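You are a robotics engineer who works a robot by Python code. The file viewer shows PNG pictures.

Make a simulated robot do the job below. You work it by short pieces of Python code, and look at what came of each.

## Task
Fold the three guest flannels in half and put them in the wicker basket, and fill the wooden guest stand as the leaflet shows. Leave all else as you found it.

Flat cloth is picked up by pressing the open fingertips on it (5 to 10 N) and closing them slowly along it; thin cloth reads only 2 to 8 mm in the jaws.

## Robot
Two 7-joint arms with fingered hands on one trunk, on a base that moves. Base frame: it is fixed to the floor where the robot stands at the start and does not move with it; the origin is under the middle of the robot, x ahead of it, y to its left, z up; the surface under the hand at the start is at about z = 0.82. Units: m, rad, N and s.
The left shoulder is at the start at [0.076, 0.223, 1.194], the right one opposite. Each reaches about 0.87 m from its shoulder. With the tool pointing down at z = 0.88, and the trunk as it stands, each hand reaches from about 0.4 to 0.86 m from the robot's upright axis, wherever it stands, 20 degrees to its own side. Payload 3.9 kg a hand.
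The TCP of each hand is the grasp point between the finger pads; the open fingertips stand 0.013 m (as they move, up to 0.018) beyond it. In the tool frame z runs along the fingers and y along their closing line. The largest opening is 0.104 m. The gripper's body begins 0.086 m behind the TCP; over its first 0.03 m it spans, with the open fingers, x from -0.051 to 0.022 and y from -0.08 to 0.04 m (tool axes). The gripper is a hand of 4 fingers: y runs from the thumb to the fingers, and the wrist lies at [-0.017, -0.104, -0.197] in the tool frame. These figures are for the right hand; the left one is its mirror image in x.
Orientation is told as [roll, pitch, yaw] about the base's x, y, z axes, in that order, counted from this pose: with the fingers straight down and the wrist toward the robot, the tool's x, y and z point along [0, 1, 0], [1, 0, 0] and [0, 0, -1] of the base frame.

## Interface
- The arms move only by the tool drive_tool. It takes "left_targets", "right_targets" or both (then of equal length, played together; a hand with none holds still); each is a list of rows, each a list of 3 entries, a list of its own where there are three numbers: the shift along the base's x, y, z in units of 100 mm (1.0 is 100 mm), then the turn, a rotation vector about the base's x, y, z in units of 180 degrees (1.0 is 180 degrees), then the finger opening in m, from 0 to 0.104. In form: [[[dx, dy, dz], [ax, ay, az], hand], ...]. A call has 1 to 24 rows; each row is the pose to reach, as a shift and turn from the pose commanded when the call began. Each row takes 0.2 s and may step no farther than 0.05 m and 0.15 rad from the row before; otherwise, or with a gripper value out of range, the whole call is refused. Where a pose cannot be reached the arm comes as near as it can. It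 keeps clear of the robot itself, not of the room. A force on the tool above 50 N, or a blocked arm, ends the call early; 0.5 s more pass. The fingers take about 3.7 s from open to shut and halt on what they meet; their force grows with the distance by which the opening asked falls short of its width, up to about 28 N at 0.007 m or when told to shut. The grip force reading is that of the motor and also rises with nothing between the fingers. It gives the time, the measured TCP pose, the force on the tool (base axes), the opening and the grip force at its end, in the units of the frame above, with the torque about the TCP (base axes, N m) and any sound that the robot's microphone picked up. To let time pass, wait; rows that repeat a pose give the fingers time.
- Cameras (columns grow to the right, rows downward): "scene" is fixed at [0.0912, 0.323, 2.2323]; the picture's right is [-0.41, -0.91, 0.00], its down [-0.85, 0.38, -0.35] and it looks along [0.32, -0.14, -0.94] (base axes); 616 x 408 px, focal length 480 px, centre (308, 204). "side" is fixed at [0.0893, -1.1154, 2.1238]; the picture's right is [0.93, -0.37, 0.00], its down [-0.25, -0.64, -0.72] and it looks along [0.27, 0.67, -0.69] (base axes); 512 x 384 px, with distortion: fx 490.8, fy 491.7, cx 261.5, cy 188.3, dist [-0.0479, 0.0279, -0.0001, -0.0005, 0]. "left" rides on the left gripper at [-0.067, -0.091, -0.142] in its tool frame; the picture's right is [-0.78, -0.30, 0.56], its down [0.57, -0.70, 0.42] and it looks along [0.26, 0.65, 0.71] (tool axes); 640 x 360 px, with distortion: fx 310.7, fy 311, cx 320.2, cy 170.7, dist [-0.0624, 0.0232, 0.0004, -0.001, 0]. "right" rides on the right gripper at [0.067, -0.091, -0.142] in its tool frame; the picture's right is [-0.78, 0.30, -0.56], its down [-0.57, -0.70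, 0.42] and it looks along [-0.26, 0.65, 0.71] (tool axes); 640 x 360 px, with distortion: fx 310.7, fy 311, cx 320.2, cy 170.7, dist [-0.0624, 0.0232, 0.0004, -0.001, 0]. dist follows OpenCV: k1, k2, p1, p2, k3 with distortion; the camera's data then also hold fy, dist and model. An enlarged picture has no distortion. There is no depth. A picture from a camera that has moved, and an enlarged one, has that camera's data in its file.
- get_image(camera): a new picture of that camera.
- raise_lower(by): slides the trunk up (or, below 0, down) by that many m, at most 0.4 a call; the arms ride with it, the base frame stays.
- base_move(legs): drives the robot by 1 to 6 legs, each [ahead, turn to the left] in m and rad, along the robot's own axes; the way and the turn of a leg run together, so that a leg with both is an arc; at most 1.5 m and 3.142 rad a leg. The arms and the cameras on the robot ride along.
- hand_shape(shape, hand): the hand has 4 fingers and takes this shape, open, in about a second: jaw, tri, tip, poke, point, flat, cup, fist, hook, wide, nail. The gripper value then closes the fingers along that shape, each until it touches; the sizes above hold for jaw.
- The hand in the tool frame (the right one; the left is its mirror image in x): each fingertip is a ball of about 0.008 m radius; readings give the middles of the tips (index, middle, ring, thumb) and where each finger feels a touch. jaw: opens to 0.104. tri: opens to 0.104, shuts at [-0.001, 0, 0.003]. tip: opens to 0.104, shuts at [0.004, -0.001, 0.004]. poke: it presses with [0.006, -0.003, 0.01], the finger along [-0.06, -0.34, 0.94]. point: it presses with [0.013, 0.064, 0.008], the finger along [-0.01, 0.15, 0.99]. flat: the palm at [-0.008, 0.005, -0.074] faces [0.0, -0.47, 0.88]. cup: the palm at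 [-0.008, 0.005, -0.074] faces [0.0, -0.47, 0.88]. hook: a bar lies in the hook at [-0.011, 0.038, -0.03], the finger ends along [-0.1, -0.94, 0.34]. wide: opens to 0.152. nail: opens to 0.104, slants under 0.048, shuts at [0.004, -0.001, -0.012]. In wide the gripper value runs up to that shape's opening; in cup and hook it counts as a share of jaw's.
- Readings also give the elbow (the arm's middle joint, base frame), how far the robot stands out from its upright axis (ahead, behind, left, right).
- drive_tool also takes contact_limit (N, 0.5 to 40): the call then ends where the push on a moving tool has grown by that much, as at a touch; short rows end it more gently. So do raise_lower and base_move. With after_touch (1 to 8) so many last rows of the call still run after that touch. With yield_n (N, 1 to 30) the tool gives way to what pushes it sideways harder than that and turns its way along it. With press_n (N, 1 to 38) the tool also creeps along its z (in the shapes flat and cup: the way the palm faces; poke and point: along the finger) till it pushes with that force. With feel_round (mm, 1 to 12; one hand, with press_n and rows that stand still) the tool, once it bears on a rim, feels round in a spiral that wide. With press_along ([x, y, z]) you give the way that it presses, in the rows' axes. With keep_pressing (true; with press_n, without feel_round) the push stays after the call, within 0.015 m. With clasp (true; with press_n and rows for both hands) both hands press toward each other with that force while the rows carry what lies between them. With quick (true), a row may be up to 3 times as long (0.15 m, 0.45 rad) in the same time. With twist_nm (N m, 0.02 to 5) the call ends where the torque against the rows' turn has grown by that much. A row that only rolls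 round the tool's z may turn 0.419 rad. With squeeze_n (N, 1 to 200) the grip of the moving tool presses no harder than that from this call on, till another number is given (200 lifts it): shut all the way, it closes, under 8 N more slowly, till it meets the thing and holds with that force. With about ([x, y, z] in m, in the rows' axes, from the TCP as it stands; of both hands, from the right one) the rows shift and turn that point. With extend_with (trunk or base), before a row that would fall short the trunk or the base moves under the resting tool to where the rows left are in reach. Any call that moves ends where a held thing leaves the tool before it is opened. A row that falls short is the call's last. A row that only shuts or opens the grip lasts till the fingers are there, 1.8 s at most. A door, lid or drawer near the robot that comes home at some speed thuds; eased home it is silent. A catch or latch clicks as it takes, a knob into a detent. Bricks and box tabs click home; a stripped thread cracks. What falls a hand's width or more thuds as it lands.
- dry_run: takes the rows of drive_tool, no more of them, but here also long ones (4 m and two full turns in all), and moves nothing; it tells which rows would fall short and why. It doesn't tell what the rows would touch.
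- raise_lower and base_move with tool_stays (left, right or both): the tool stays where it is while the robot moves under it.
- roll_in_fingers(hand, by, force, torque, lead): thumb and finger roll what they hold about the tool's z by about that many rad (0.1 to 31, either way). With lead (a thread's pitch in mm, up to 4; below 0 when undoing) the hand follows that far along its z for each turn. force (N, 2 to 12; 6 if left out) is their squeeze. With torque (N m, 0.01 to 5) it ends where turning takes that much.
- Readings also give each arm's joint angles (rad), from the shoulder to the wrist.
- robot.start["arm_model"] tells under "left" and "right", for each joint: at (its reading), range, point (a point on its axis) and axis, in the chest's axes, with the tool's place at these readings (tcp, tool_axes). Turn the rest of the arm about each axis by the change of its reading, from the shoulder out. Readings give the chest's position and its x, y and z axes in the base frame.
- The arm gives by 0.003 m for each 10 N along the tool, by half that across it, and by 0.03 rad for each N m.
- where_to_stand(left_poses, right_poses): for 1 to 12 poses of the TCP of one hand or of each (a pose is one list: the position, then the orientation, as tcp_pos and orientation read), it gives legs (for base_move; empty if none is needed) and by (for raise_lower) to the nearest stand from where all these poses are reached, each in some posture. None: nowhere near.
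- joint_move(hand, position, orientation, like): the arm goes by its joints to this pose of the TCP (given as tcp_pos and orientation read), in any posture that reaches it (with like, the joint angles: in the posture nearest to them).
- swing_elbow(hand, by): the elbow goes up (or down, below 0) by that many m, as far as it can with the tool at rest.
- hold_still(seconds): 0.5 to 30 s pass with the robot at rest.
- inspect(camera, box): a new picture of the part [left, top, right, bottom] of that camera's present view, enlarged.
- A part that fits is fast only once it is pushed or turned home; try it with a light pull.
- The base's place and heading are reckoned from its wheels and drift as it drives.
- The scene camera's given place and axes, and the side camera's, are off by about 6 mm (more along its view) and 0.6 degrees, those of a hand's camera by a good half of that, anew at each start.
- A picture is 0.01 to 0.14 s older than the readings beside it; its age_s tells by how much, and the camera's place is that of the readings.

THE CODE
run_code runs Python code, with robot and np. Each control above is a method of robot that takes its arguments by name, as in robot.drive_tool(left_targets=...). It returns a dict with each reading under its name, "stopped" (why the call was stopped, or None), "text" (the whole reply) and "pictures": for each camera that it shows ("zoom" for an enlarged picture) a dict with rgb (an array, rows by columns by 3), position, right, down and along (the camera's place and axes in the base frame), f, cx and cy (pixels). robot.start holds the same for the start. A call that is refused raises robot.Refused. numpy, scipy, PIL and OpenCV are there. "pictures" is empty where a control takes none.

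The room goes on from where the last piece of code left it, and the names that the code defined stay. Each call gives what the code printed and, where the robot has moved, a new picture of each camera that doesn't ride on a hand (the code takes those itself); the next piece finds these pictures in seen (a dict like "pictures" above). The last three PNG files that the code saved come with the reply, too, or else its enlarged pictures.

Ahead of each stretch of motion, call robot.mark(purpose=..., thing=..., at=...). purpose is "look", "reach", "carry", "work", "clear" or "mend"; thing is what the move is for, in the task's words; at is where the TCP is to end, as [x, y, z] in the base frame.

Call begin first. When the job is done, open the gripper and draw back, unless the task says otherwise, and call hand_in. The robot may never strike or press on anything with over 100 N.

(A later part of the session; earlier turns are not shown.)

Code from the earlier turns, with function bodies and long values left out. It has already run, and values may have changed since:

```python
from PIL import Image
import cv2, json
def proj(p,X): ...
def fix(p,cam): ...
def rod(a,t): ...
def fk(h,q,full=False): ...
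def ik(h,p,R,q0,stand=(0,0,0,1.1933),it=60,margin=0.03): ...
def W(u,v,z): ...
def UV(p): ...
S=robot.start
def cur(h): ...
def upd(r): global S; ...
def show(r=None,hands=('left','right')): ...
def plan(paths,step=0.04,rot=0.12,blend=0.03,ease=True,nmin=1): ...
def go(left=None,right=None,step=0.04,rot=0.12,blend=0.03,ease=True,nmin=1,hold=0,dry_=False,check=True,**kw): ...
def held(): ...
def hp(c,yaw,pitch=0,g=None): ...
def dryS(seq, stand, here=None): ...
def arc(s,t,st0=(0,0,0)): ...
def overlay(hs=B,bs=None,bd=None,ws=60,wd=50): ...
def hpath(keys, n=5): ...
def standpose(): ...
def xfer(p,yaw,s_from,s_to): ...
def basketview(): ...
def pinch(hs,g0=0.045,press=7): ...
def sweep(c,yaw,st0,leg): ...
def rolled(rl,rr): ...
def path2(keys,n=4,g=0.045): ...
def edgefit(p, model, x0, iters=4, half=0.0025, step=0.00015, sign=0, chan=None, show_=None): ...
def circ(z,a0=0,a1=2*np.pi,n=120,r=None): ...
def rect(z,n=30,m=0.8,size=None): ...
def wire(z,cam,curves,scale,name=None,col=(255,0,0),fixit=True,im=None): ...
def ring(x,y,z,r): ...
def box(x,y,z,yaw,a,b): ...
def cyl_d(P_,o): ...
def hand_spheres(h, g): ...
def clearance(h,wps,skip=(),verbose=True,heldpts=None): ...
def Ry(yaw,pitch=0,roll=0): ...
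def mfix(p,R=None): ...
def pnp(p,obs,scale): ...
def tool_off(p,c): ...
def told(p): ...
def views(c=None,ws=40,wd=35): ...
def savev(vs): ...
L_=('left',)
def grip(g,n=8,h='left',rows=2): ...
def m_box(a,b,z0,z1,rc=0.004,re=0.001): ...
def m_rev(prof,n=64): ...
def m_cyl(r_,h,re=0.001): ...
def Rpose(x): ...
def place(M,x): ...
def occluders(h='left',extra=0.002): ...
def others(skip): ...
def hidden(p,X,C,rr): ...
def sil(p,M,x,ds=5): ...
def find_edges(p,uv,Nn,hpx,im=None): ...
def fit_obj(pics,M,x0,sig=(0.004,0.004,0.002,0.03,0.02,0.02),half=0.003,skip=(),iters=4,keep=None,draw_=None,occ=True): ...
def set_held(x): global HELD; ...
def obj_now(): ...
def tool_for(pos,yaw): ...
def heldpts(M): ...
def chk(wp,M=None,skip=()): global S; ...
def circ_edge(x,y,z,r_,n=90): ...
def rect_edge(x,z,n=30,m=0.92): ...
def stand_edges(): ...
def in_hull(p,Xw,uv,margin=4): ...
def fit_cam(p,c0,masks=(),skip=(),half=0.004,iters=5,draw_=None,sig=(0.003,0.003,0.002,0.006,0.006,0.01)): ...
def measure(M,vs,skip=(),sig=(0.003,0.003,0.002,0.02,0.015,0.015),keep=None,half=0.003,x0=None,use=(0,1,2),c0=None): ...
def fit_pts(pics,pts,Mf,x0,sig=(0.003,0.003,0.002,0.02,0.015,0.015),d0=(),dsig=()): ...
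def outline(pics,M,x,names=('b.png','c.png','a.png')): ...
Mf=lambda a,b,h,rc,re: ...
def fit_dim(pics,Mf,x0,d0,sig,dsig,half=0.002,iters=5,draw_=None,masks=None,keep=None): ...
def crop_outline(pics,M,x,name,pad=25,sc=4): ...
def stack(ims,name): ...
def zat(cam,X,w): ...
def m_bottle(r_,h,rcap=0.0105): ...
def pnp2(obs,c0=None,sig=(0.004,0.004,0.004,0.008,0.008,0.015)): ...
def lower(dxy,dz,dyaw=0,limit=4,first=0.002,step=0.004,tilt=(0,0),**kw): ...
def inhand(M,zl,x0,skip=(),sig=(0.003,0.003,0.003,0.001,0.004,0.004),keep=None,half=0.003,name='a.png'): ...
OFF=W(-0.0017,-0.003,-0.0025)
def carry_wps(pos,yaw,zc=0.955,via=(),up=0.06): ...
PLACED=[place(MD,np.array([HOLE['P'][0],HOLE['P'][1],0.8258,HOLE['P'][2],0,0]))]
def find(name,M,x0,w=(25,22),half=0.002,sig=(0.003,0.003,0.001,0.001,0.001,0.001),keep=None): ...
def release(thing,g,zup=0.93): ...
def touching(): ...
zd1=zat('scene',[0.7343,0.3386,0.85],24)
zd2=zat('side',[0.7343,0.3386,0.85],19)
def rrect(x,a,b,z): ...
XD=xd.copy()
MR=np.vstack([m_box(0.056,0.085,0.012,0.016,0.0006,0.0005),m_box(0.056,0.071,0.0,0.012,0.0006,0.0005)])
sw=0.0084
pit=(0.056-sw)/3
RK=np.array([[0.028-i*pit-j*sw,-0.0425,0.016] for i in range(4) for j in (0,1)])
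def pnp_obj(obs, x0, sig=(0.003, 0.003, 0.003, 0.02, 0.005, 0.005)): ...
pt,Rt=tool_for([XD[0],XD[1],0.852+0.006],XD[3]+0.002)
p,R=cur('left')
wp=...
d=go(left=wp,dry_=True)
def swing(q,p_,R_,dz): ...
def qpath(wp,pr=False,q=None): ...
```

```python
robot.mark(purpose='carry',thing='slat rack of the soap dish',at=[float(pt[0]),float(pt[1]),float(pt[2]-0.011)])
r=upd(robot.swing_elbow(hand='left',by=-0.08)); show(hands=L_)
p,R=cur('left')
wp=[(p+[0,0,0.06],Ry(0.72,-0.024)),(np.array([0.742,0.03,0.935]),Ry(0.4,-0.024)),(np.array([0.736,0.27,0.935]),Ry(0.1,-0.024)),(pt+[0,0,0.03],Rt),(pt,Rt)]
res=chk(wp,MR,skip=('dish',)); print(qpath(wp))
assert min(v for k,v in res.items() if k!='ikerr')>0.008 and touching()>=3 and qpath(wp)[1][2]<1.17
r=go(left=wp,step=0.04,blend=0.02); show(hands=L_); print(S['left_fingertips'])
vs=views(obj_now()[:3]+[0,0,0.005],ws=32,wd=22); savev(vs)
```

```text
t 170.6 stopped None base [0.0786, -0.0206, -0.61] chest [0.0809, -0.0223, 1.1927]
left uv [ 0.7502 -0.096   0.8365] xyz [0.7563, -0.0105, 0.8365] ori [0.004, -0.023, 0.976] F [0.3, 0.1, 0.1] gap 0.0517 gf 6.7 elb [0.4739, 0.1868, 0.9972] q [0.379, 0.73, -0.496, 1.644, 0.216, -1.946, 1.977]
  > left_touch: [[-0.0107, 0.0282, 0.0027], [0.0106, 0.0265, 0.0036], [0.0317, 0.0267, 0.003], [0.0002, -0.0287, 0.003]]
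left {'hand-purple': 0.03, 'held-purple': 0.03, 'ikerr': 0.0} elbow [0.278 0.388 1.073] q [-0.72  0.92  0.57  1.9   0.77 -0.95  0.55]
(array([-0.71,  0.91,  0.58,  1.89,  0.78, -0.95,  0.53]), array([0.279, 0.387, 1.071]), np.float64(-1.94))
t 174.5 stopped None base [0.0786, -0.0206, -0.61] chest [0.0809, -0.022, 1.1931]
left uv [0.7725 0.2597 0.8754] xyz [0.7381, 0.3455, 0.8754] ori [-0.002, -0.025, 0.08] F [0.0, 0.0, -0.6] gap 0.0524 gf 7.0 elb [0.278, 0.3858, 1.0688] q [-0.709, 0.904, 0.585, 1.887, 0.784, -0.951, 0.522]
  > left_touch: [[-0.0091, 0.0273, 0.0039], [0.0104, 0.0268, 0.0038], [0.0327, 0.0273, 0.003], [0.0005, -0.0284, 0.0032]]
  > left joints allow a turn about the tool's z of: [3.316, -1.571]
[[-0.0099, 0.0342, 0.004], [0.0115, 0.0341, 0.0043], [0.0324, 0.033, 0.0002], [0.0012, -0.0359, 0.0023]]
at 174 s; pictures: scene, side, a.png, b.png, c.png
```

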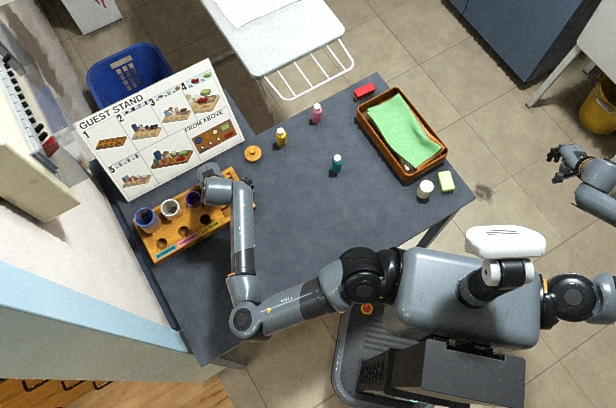

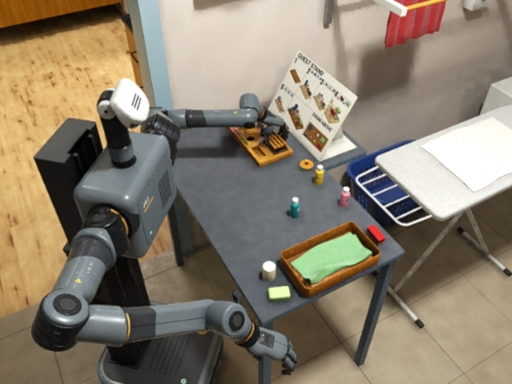

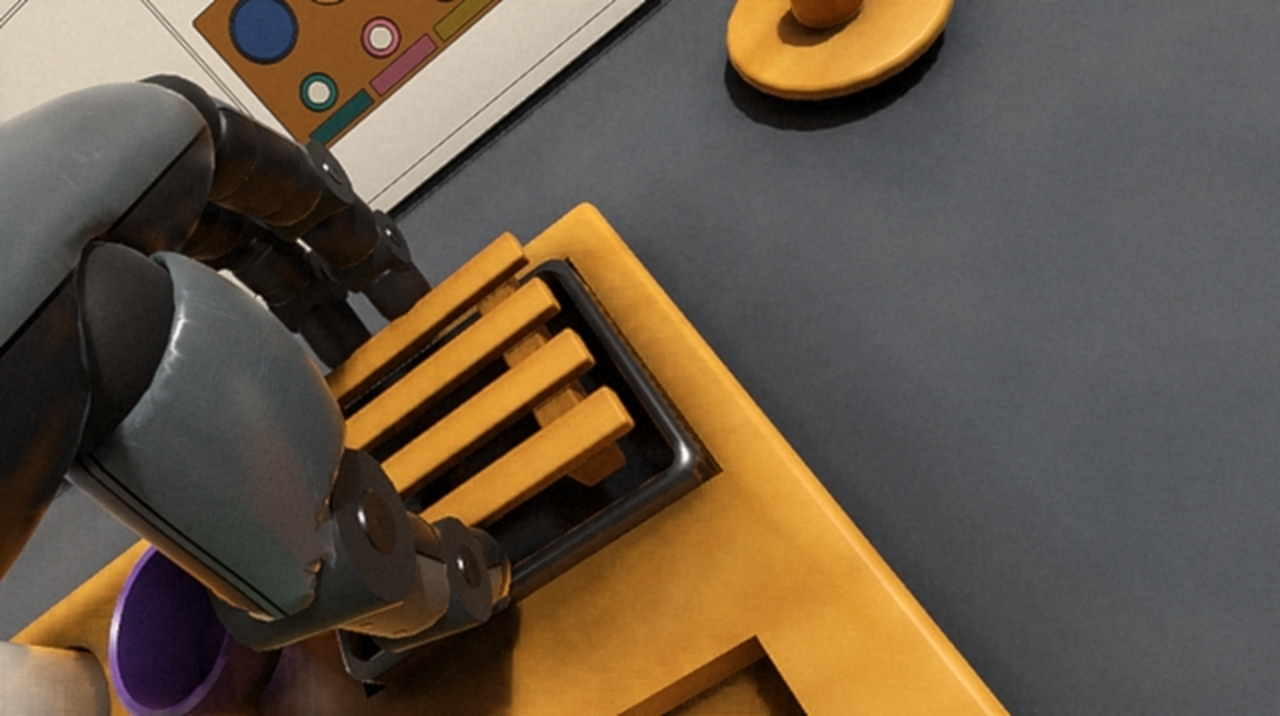

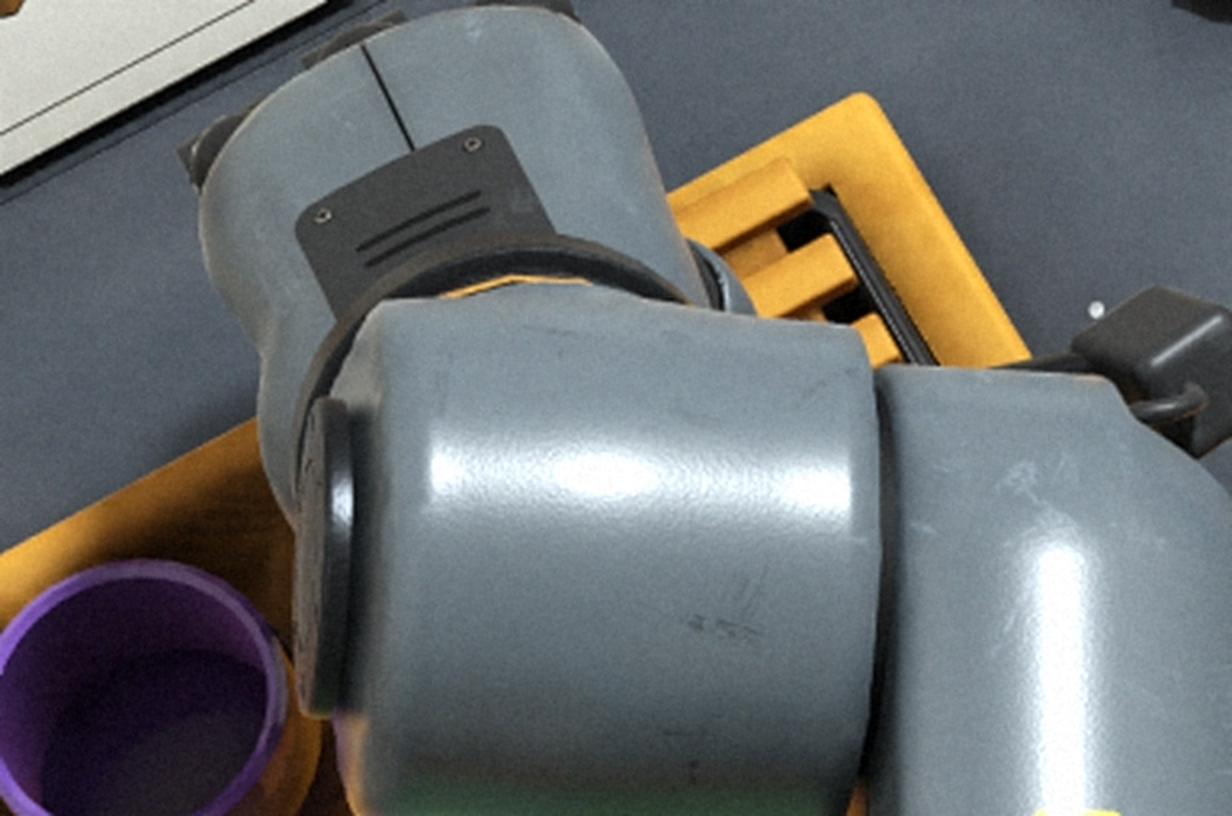

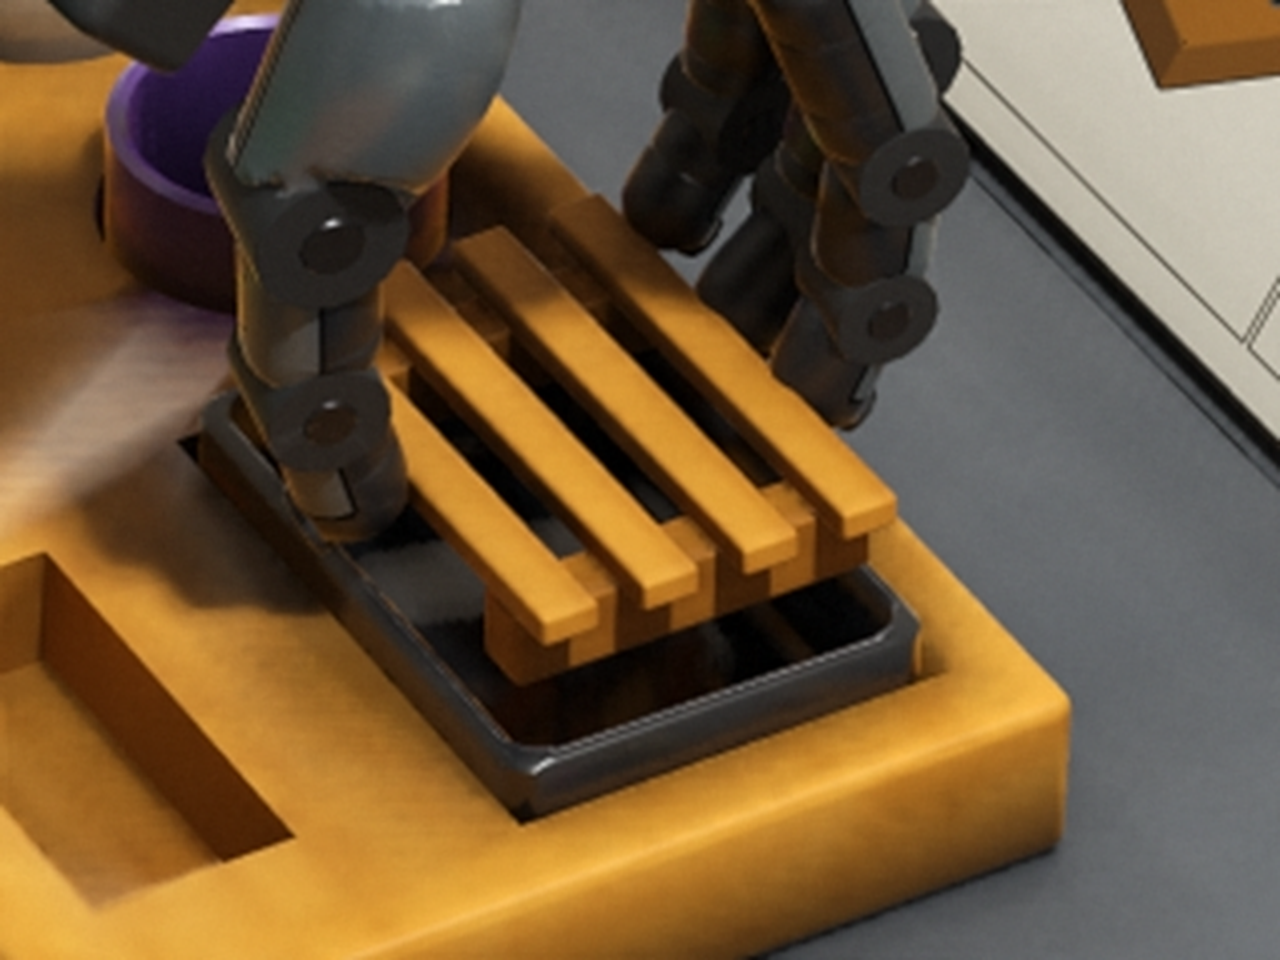

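```python
qs,qd=fix(vs[0],'scene'),fix(vs[1],'side')
Xs=np.vstack([RK[::-1],[[0.028,0.0425,0.016],[0.028-sw,0.0425,0.016],[0.028-pit,0.0425,0.016],[0.028-pit-sw,0.0425,0.016]]])
ps=[(545,625),(597,606),(645,589),(697,571),(744,554),(797,536),(844,519),(896,499),(597,194),(549,211),(500,225),(452,243)]
obsF=[(qd,Xs,ps),(qs,RK[:5],[(785,156),(809,197),(830,233),(855,277),(875,312)])]
x1=pnp_obj(obsF,obj_now(),sig=(0.003,0.003,0.003,0.02,0.02,0.02))
ql,c,info,im=fit_cam(mfix(vs[2]),np.r_[OFF,0,0,0],masks=[place(MR,x1)]+PLACED,skip=('dish',),draw_=True); print('cam',(c[:3]*1000).round(1),np.degrees(c[3:]).round(2),info,'tool off',UV(tool_off(mfix(vs[2]),c)))
x2=pnp_obj(obsF+[(ql,RK,[(509,232),(527,256),(538,278),(557,304),(569,328),(592,360),(606,386),(632,421)])],obj_now(),sig=(0.003,0.003,0.003,0.02,0.02,0.02))
for xx in (x1,x2): print('to dish',UV(np.r_[XD[:2]-xx[:2],0]),'dyaw',round(XD[3]-xx[3],4))
im=wire(ql,None,[rrect(x2,0.056,0.085,0.016),rrect(XD,0.059,0.088,0.028)],2,'a.png',fixit=False,im=im)
im=wire(qd,None,[rrect(x2,0.056,0.085,0.016),rrect(x2,0.056,0.072,0.0),rrect(XD,0.059,0.088,0.028)],2.5,'c.png',fixit=False)
im=wire(qs,None,[rrect(x2,0.056,0.085,0.016),rrect(XD,0.059,0.088,0.028)],2,'b.png',fixit=False)
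```

```text
res [ 0.1 -0.1  0.2 -0.   0.   0.   0.1 -0.1  0.   0.  -0.1 -0.1 -0.2  0.
 -0.2  0.3  0.1 -0.2 -0.3 -0.1  0.2  0.1 -0.2  0.   0.1  0.   0.   0.1
  0.   0.2 -0.1 -0.3  0.1  0. ]
x [ 0.7375  0.3382  0.8537  0.1082 -0.0382 -0.0204] sd [0.0002 0.0002 0.0002 0.0032 0.0039 0.0092]
cam [-1.7 -4.3 -2.6] [-0.05  0.01  0.09] (21, 0.01) tool off [-0.0023 -0.0041 -0.0027]
res [-0.1  0.2  0.   0.2 -0.1  0.3 -0.   0.2 -0.1  0.2 -0.2  0.1 -0.3  0.2
 -0.3  0.4  0.2 -0.2 -0.3 -0.1  0.2  0.1 -0.2  0.1  0.5  0.1  0.4  0.1
  0.4  0.3  0.2 -0.1  0.4  0.2 -0.5  0.1 -1.3 -0.1 -0.5 -0.2 -1.1 -0.2
 -0.1 -0.  -1.1 -0.7 -0.1 -0.2 -1.2 -0.6]
x [ 0.7374  0.3379  0.8538  0.1063 -0.0359 -0.0244] sd [0.0002 0.0002 0.0002 0.0031 0.004  0.0095]
to dish [-0.0022  0.0003  0.    ] dyaw 0.0135
to dish [-0.002   0.0005  0.    ] dyaw 0.0153
at 174 s; pictures: a.png, c.png, b.png
```

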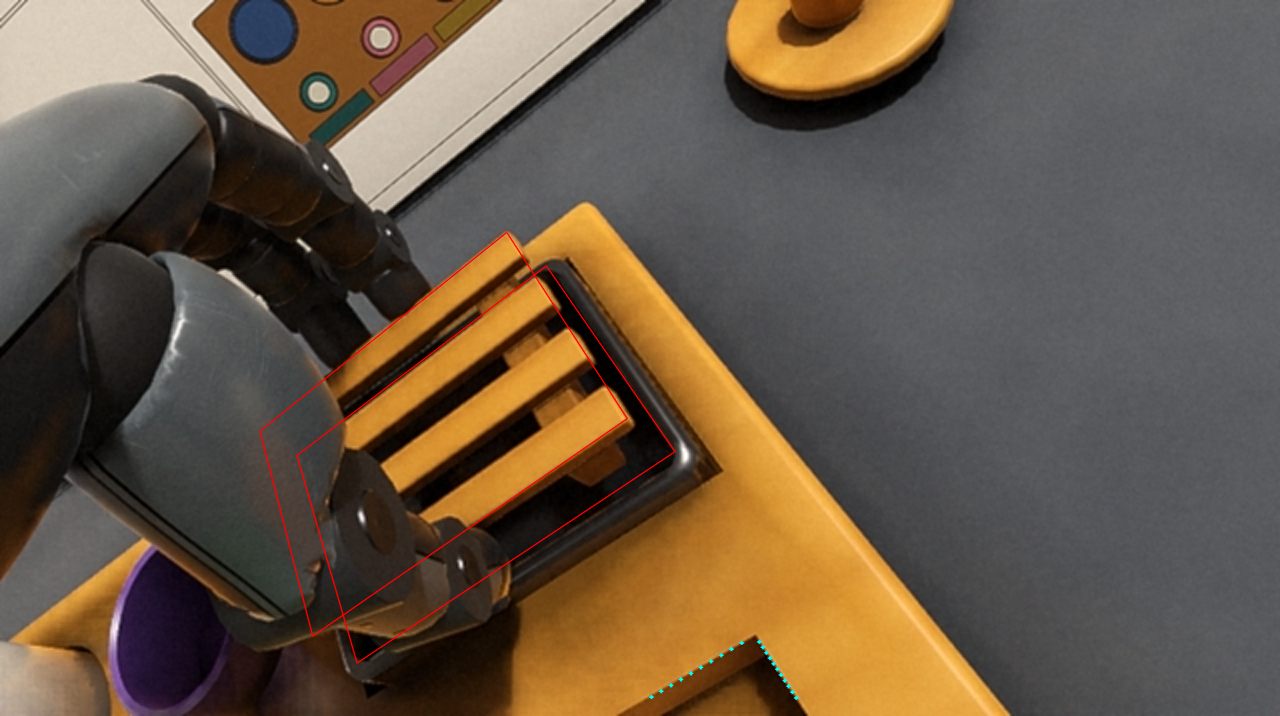

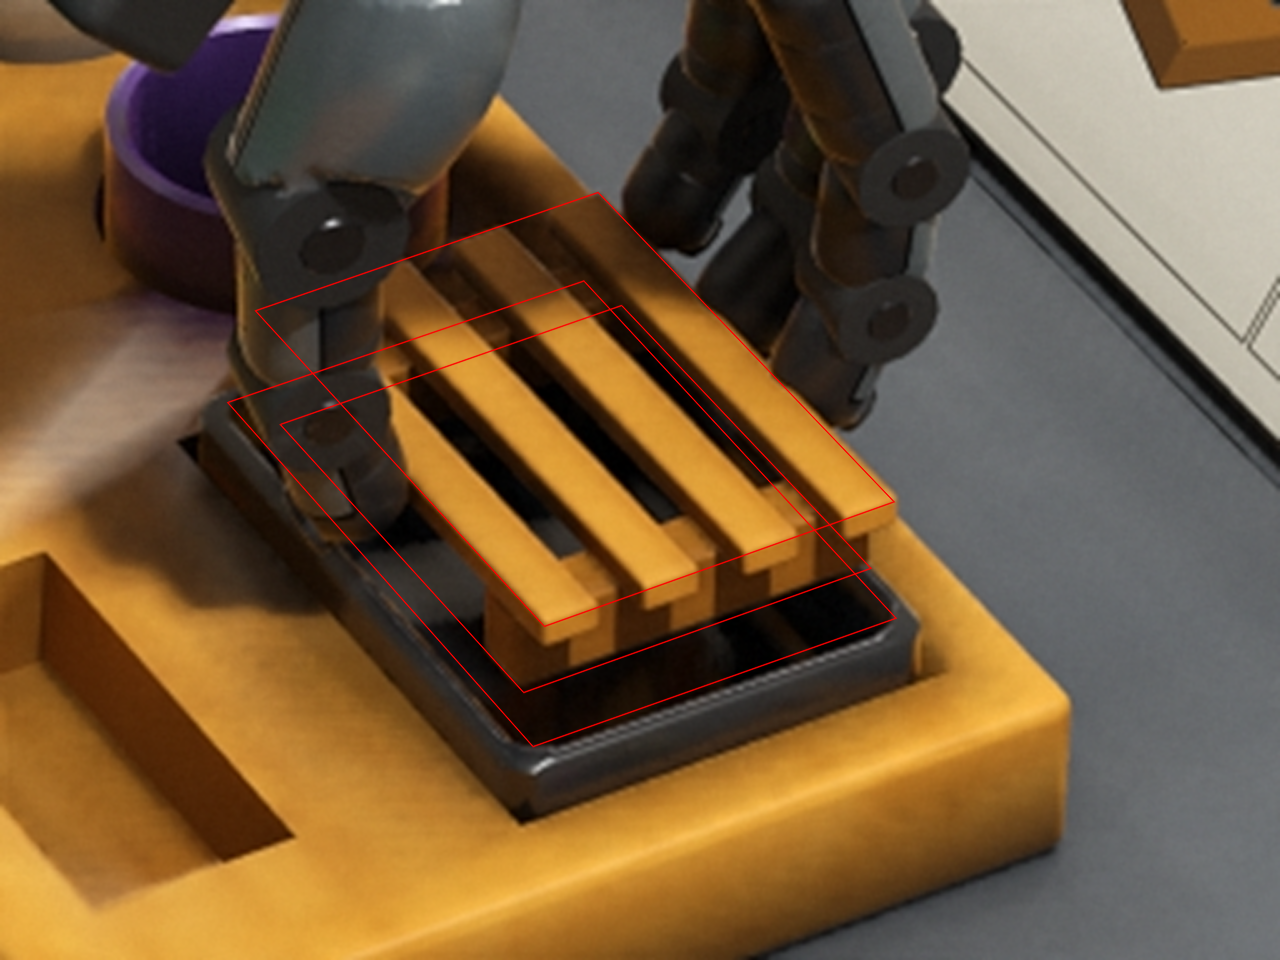

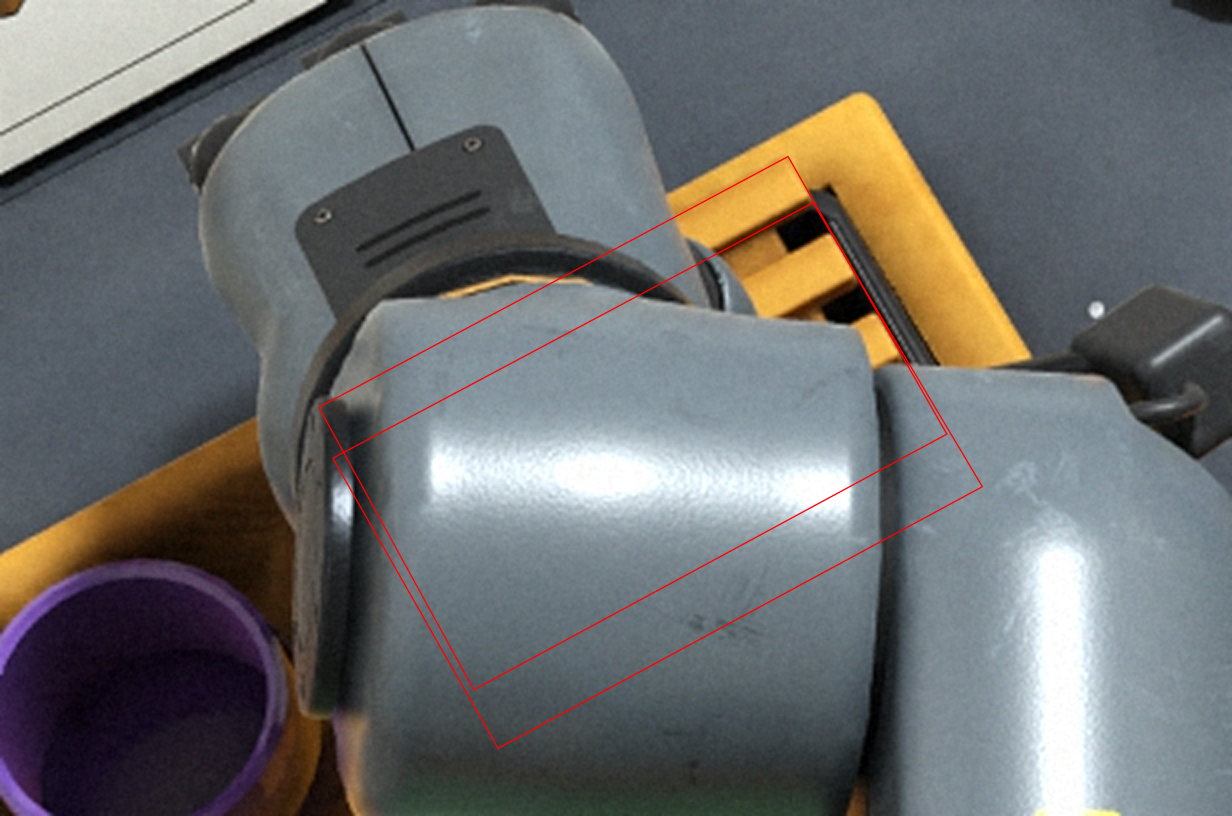

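```python
def orth(p,c,yaw,z,hu,hv,ppm=10000):
    a=np.array([np.cos(yaw),np.sin(yaw),0]); b=np.array([-a[1],a[0],0])
    uu=np.arange(hu,-hu,-1/ppm); vv=np.arange(hv,-hv,-1/ppm); X=np.r_[c[:2],z]+uu[:,None,None]*a+vv[None,:,None]*b
    uv=proj(p,X.reshape(-1,3)).reshape(len(uu),len(vv),2)-0.5
    return cv2.remap(p['rgb'].astype(np.uint8),uv[...,0].astype(np.float32),uv[...,1].astype(np.float32),cv2.INTER_CUBIC)
for zz,nm in((zd1,'b.png'),(zd2,'c.png')):
    im=orth(zz,XD,XD[3],0.8518,0.045,0.06); im=(255*(im/255.)**0.55).astype(np.uint8)
    for a_,b_ in((295,440),(335,480)):
        for s in(-1,1):
            for k in range(0,900,30): cv2.line(im,(600+s*b_,k),(600+s*b_,k+6),(255,0,0),1)
            for k in range(0,1200,30): cv2.line(im,(k,450+s*a_),(k+6,450+s*a_),(255,0,0),1)
    Image.fromarray(im).save(nm)
```

```text
at 174 s; pictures: b.png, c.png
```

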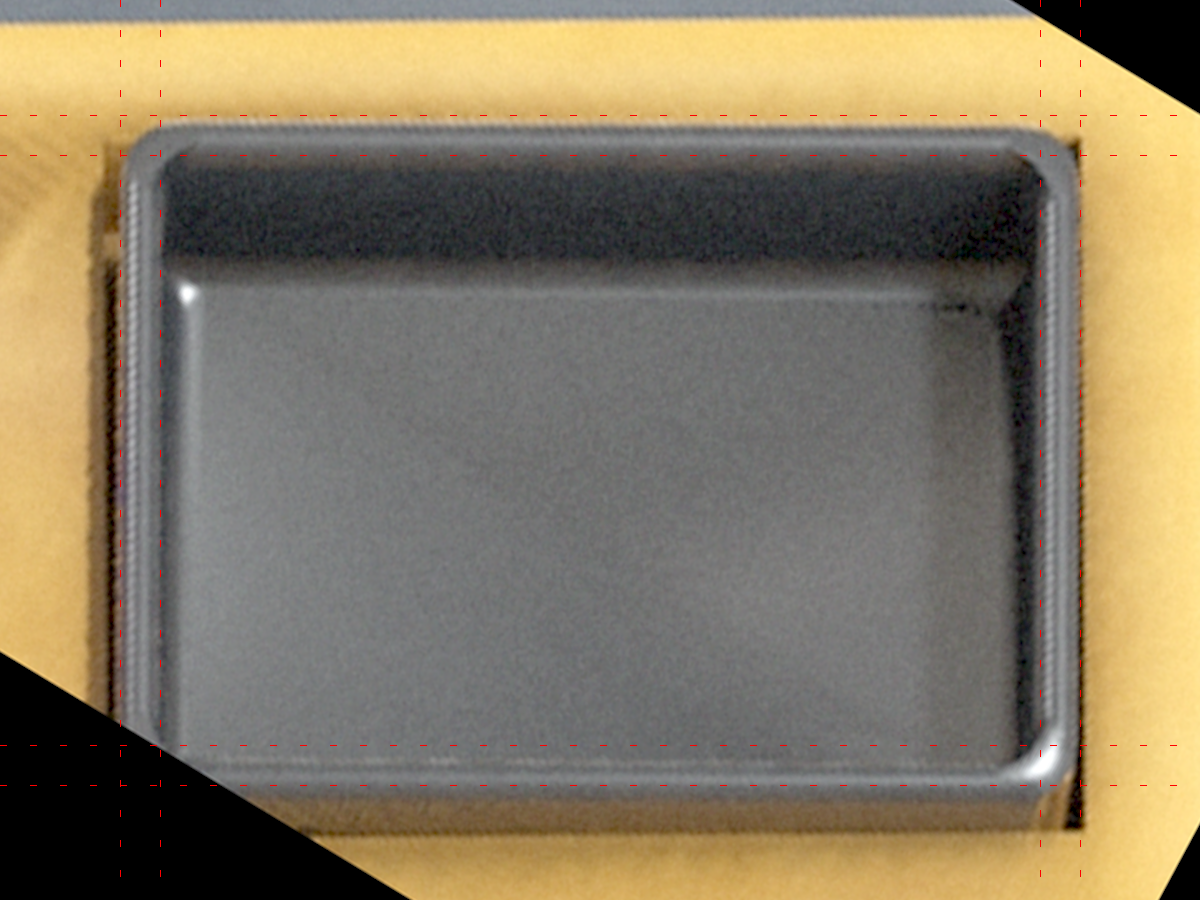

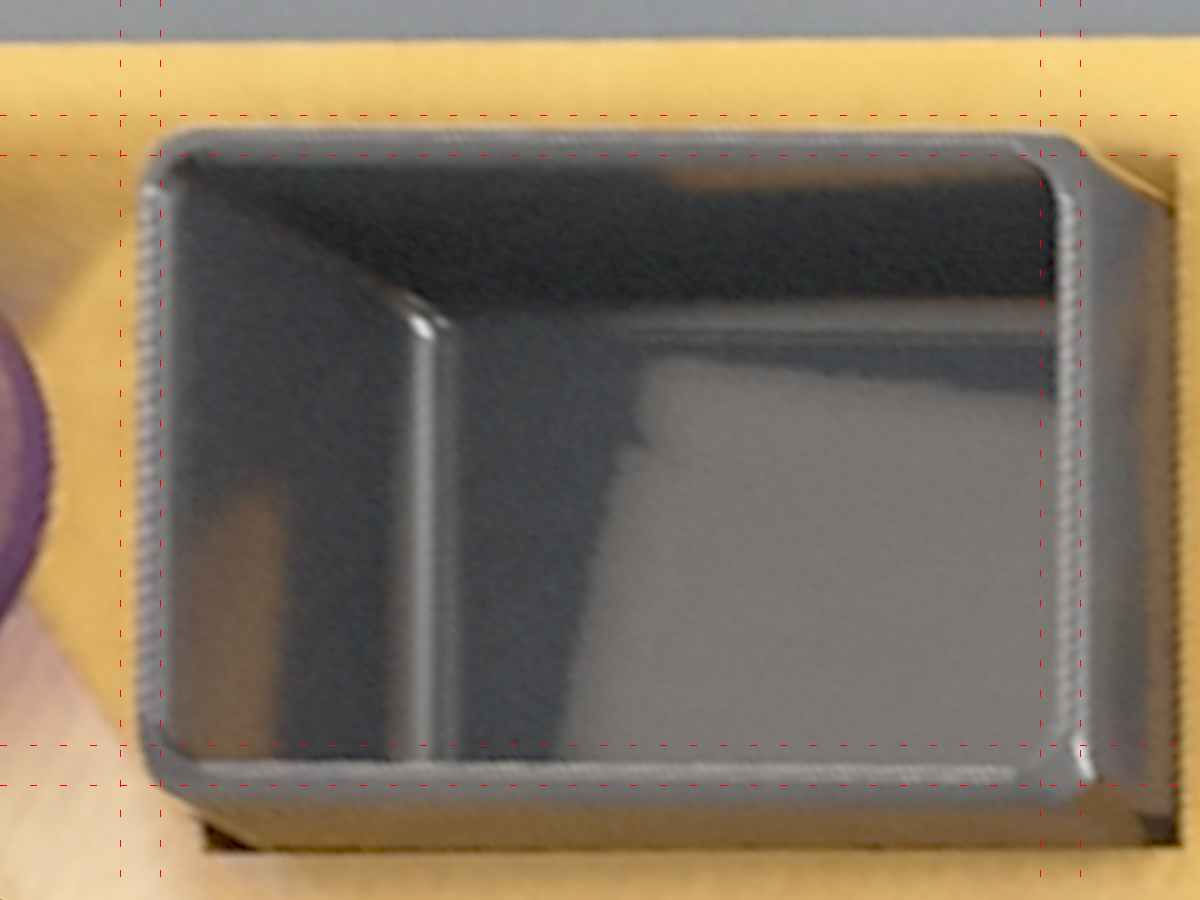

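```python
XD[:3]+=W(-0.0005,0,0); XD[2]=0.8226; XD[3]=0.119
set_held(x1); p0=cur('left')[0].copy()
r=lower(W(-0.0028,-0.0002,0)[:2],0.013,dyaw=0.011,limit=3,first=0.0008,step=0.003,tilt=(0.018,0.008))
print('moved uv',UV(cur('left')[0]-p0),'obj',obj_now().round(4),'to dish',UV(np.r_[XD[:2]-obj_now()[:2],0]))
vs=views(np.r_[XD[:2],0.858],ws=32,wd=22); savev(vs)
```

```text
went down 0.0093
t 176.6 stopped stopped in row 7 (left hand): the force on the tool changed by as much as was asked; the commanded pose now lies on the row's line, as far along as the tool got base [0.0786, -0.0206, -0.61] chest [0.0807, -0.0221, 1.1931]
left uv [0.7701 0.2589 0.8661] xyz [0.7358, 0.3444, 0.8661] ori [0.017, -0.021, 0.094] F [0.4, 0.1, 0.7] gap 0.0517 gf 6.9 elb [0.2769, 0.3837, 1.0649] q [-0.7, 0.892, 0.555, 1.888, 0.731, -0.955, 0.552]
  > left_touch: [[-0.0103, 0.0278, 0.0041], [0.0091, 0.0291, 0.0074], [0.0324, 0.0275, 0.0031], [0.0008, -0.0293, 0.0029]]
  > left joints allow a turn about the tool's z of: [3.316, -2.443]
  > stopped in row 7 (left hand): the force on the tool changed by as much as was asked; the commanded pose now lies on the row's line, as far along as the tool got
moved uv [-0.0024 -0.0008 -0.0093] obj [ 0.7351  0.3375  0.8443  0.1225 -0.0194 -0.0152] to dish [-0.0003  0.0008  0.    ]
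at 177 s; pictures: scene, side, a.png, b.png, c.png
```

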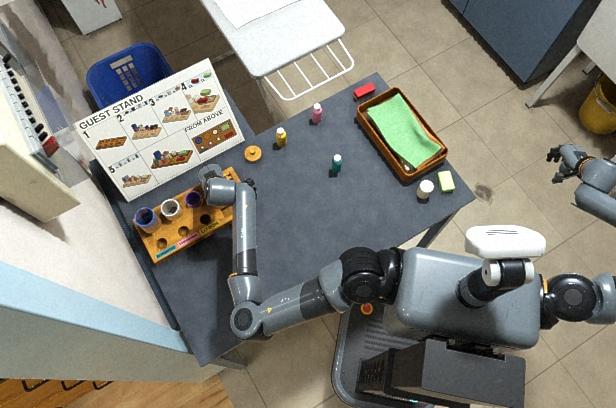

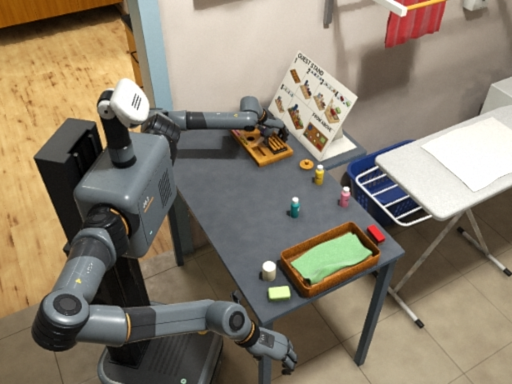

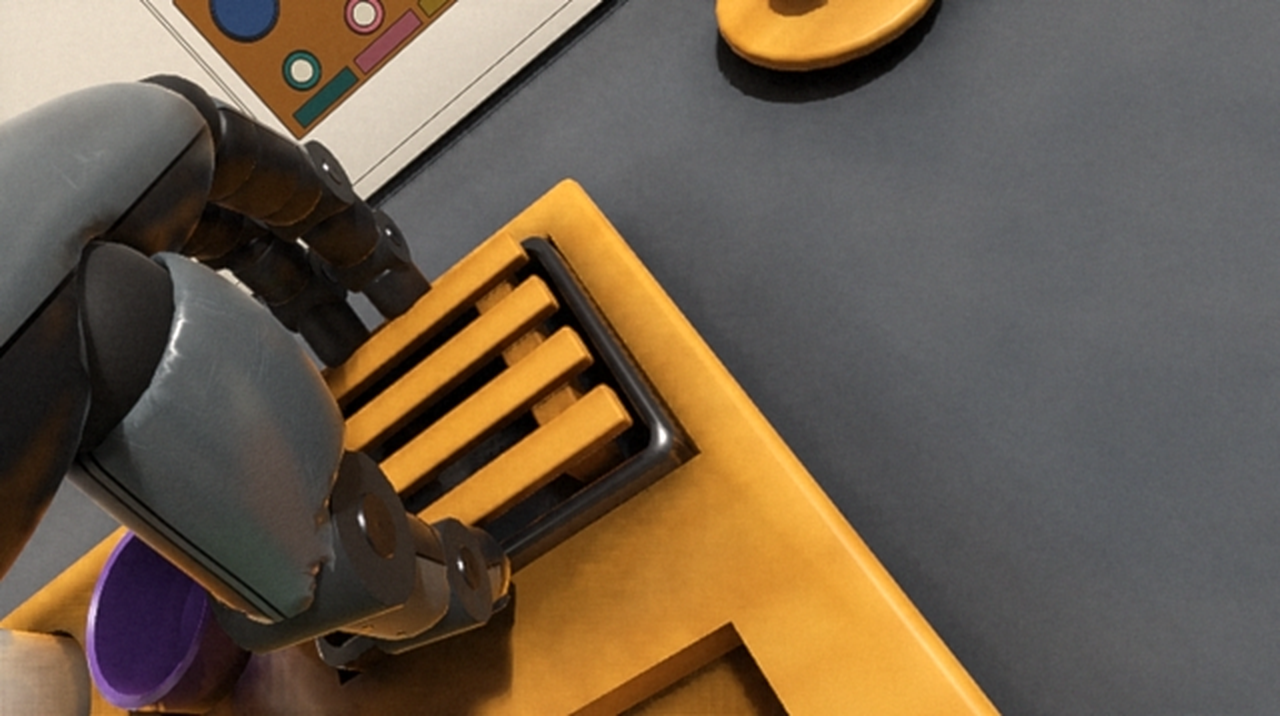

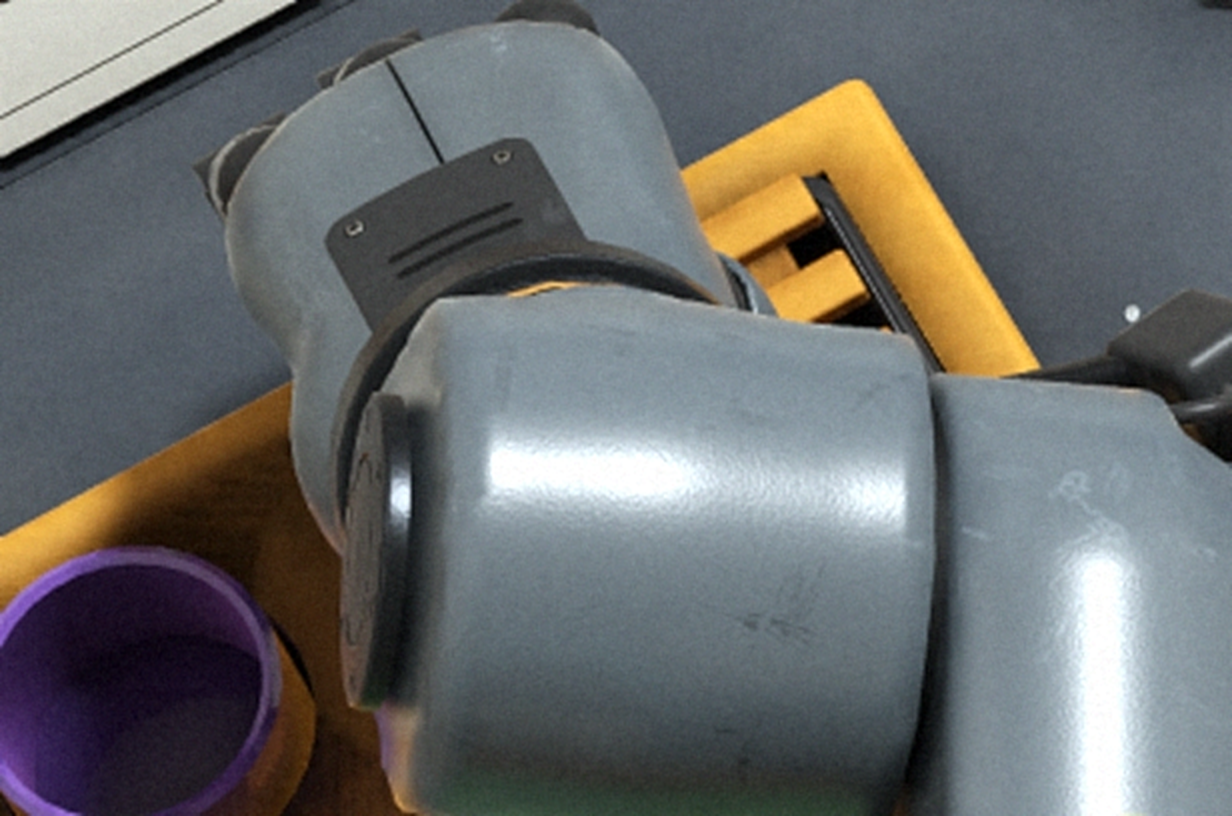

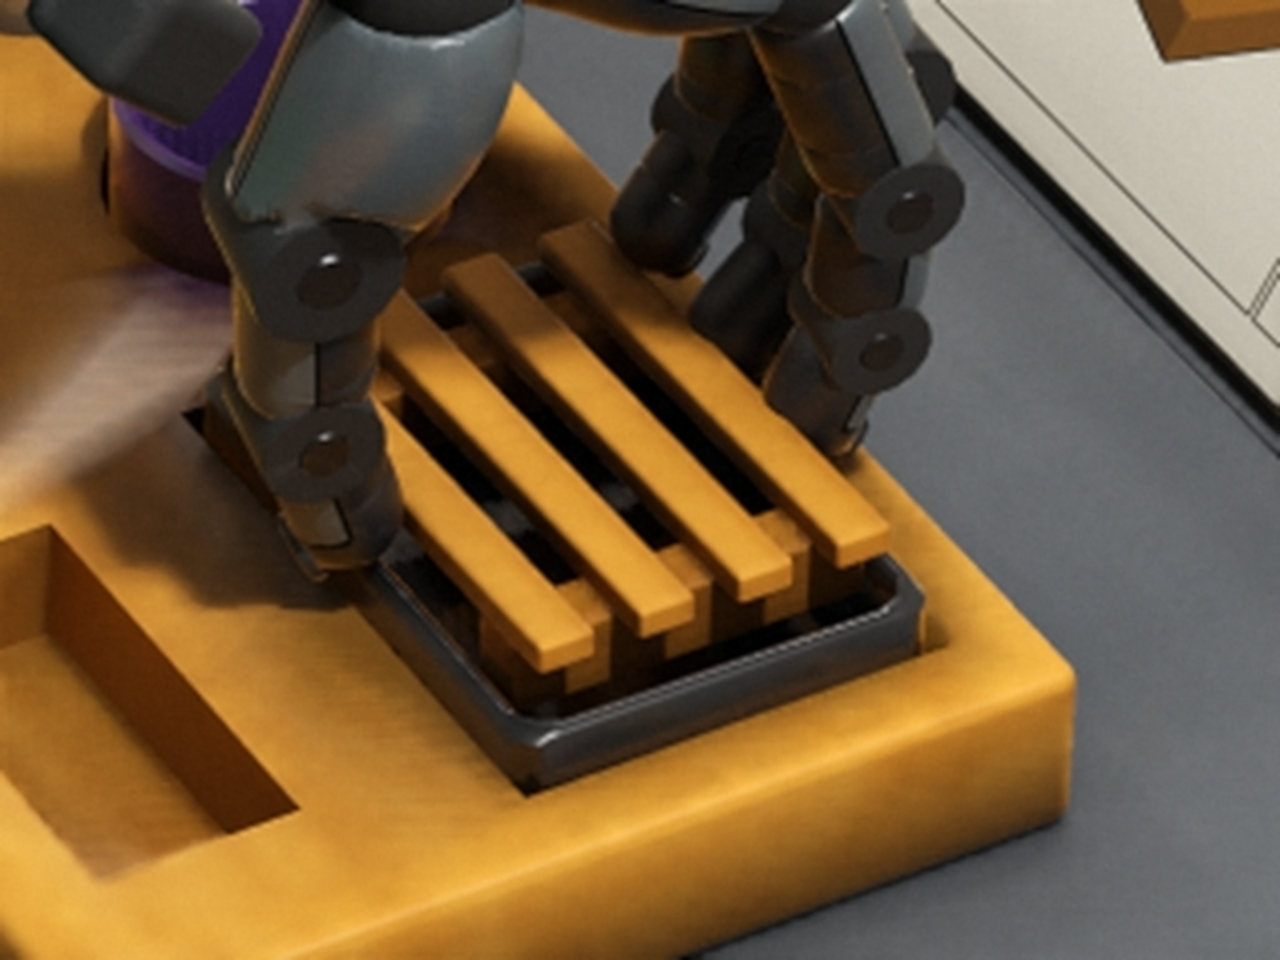

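```python
qs,qd=fix(vs[0],'scene'),fix(vs[1],'side')
ps=[(540,653),(592,635),(640,617),(692,599),(739,582),(791,564),(838,546),(889,527),(588,221),(539,238),(492,252),(443,270)]
obsF=[(qd,Xs,ps),(qs,RK[:4],[(797,174),(822,217),(842,249),(867,293)])]
x1=pnp_obj(obsF,obj_now(),sig=(0.003,0.003,0.003,0.02,0.02,0.02))
cs=place(np.array([[0,0,0.012]]),x1)[0]; print('slat centre to dish',UV(np.r_[XD[:2]-cs[:2],0]),'dyaw',XD[3]-x1[3])
loc=(place(np.array([[0.028,0.0425,0.012],[-0.028,0.0425,0.012],[-0.028,-0.0425,0.012],[0.028,-0.0425,0.012]]),x1)-XD[:3])@rod([0,0,1],XD[3]); print(loc.round(4))
```

```text
res [ 0.1  0.   0.1 -0.1 -0.1  0.1 -0.  -0.  -0.1  0.  -0.1 -0.  -0.2  0.2
 -0.1  0.2  0.1 -0.2 -0.1 -0.1  0.1  0.1 -0.2  0.1  0.  -0.1 -0.2 -0.5
  0.1  0.2 -0.1 -0.2]
x [ 0.7352  0.3372  0.8453  0.1142 -0.0372 -0.0175] sd [0.0002 0.0002 0.0003 0.003  0.0039 0.0088]
slat centre to dish [-0.0001  0.0005  0.    ] dyaw 0.004755049475756515
[[ 0.0283  0.0418  0.0334]
 [-0.0277  0.0421  0.0327]
 [-0.0281 -0.0429  0.036 ]
 [ 0.0279 -0.0431  0.0367]]
at 177 s; pictures: none, as the robot has not moved
```

```python
release('slat rack of the soap dish',0.066); show(hands=L_)
vs=views(np.r_[XD[:2],0.85],ws=32,wd=22); savev(vs)
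```

```text
t 177.9 stopped None base [0.0786, -0.0206, -0.61] chest [0.081, -0.022, 1.1931]
left uv [0.7703 0.259  0.8656] xyz [0.736, 0.3445, 0.8656] ori [0.017, -0.019, 0.094] F [0.5, -0.1, -0.3] gap 0.066 gf 0.1 elb [0.2779, 0.384, 1.065] q [-0.7, 0.894, 0.555, 1.887, 0.733, -0.955, 0.55]
  > left joints allow a turn about the tool's z of: [3.316, -2.443]
at 178 s; pictures: scene, side, a.png, b.png, c.png
```

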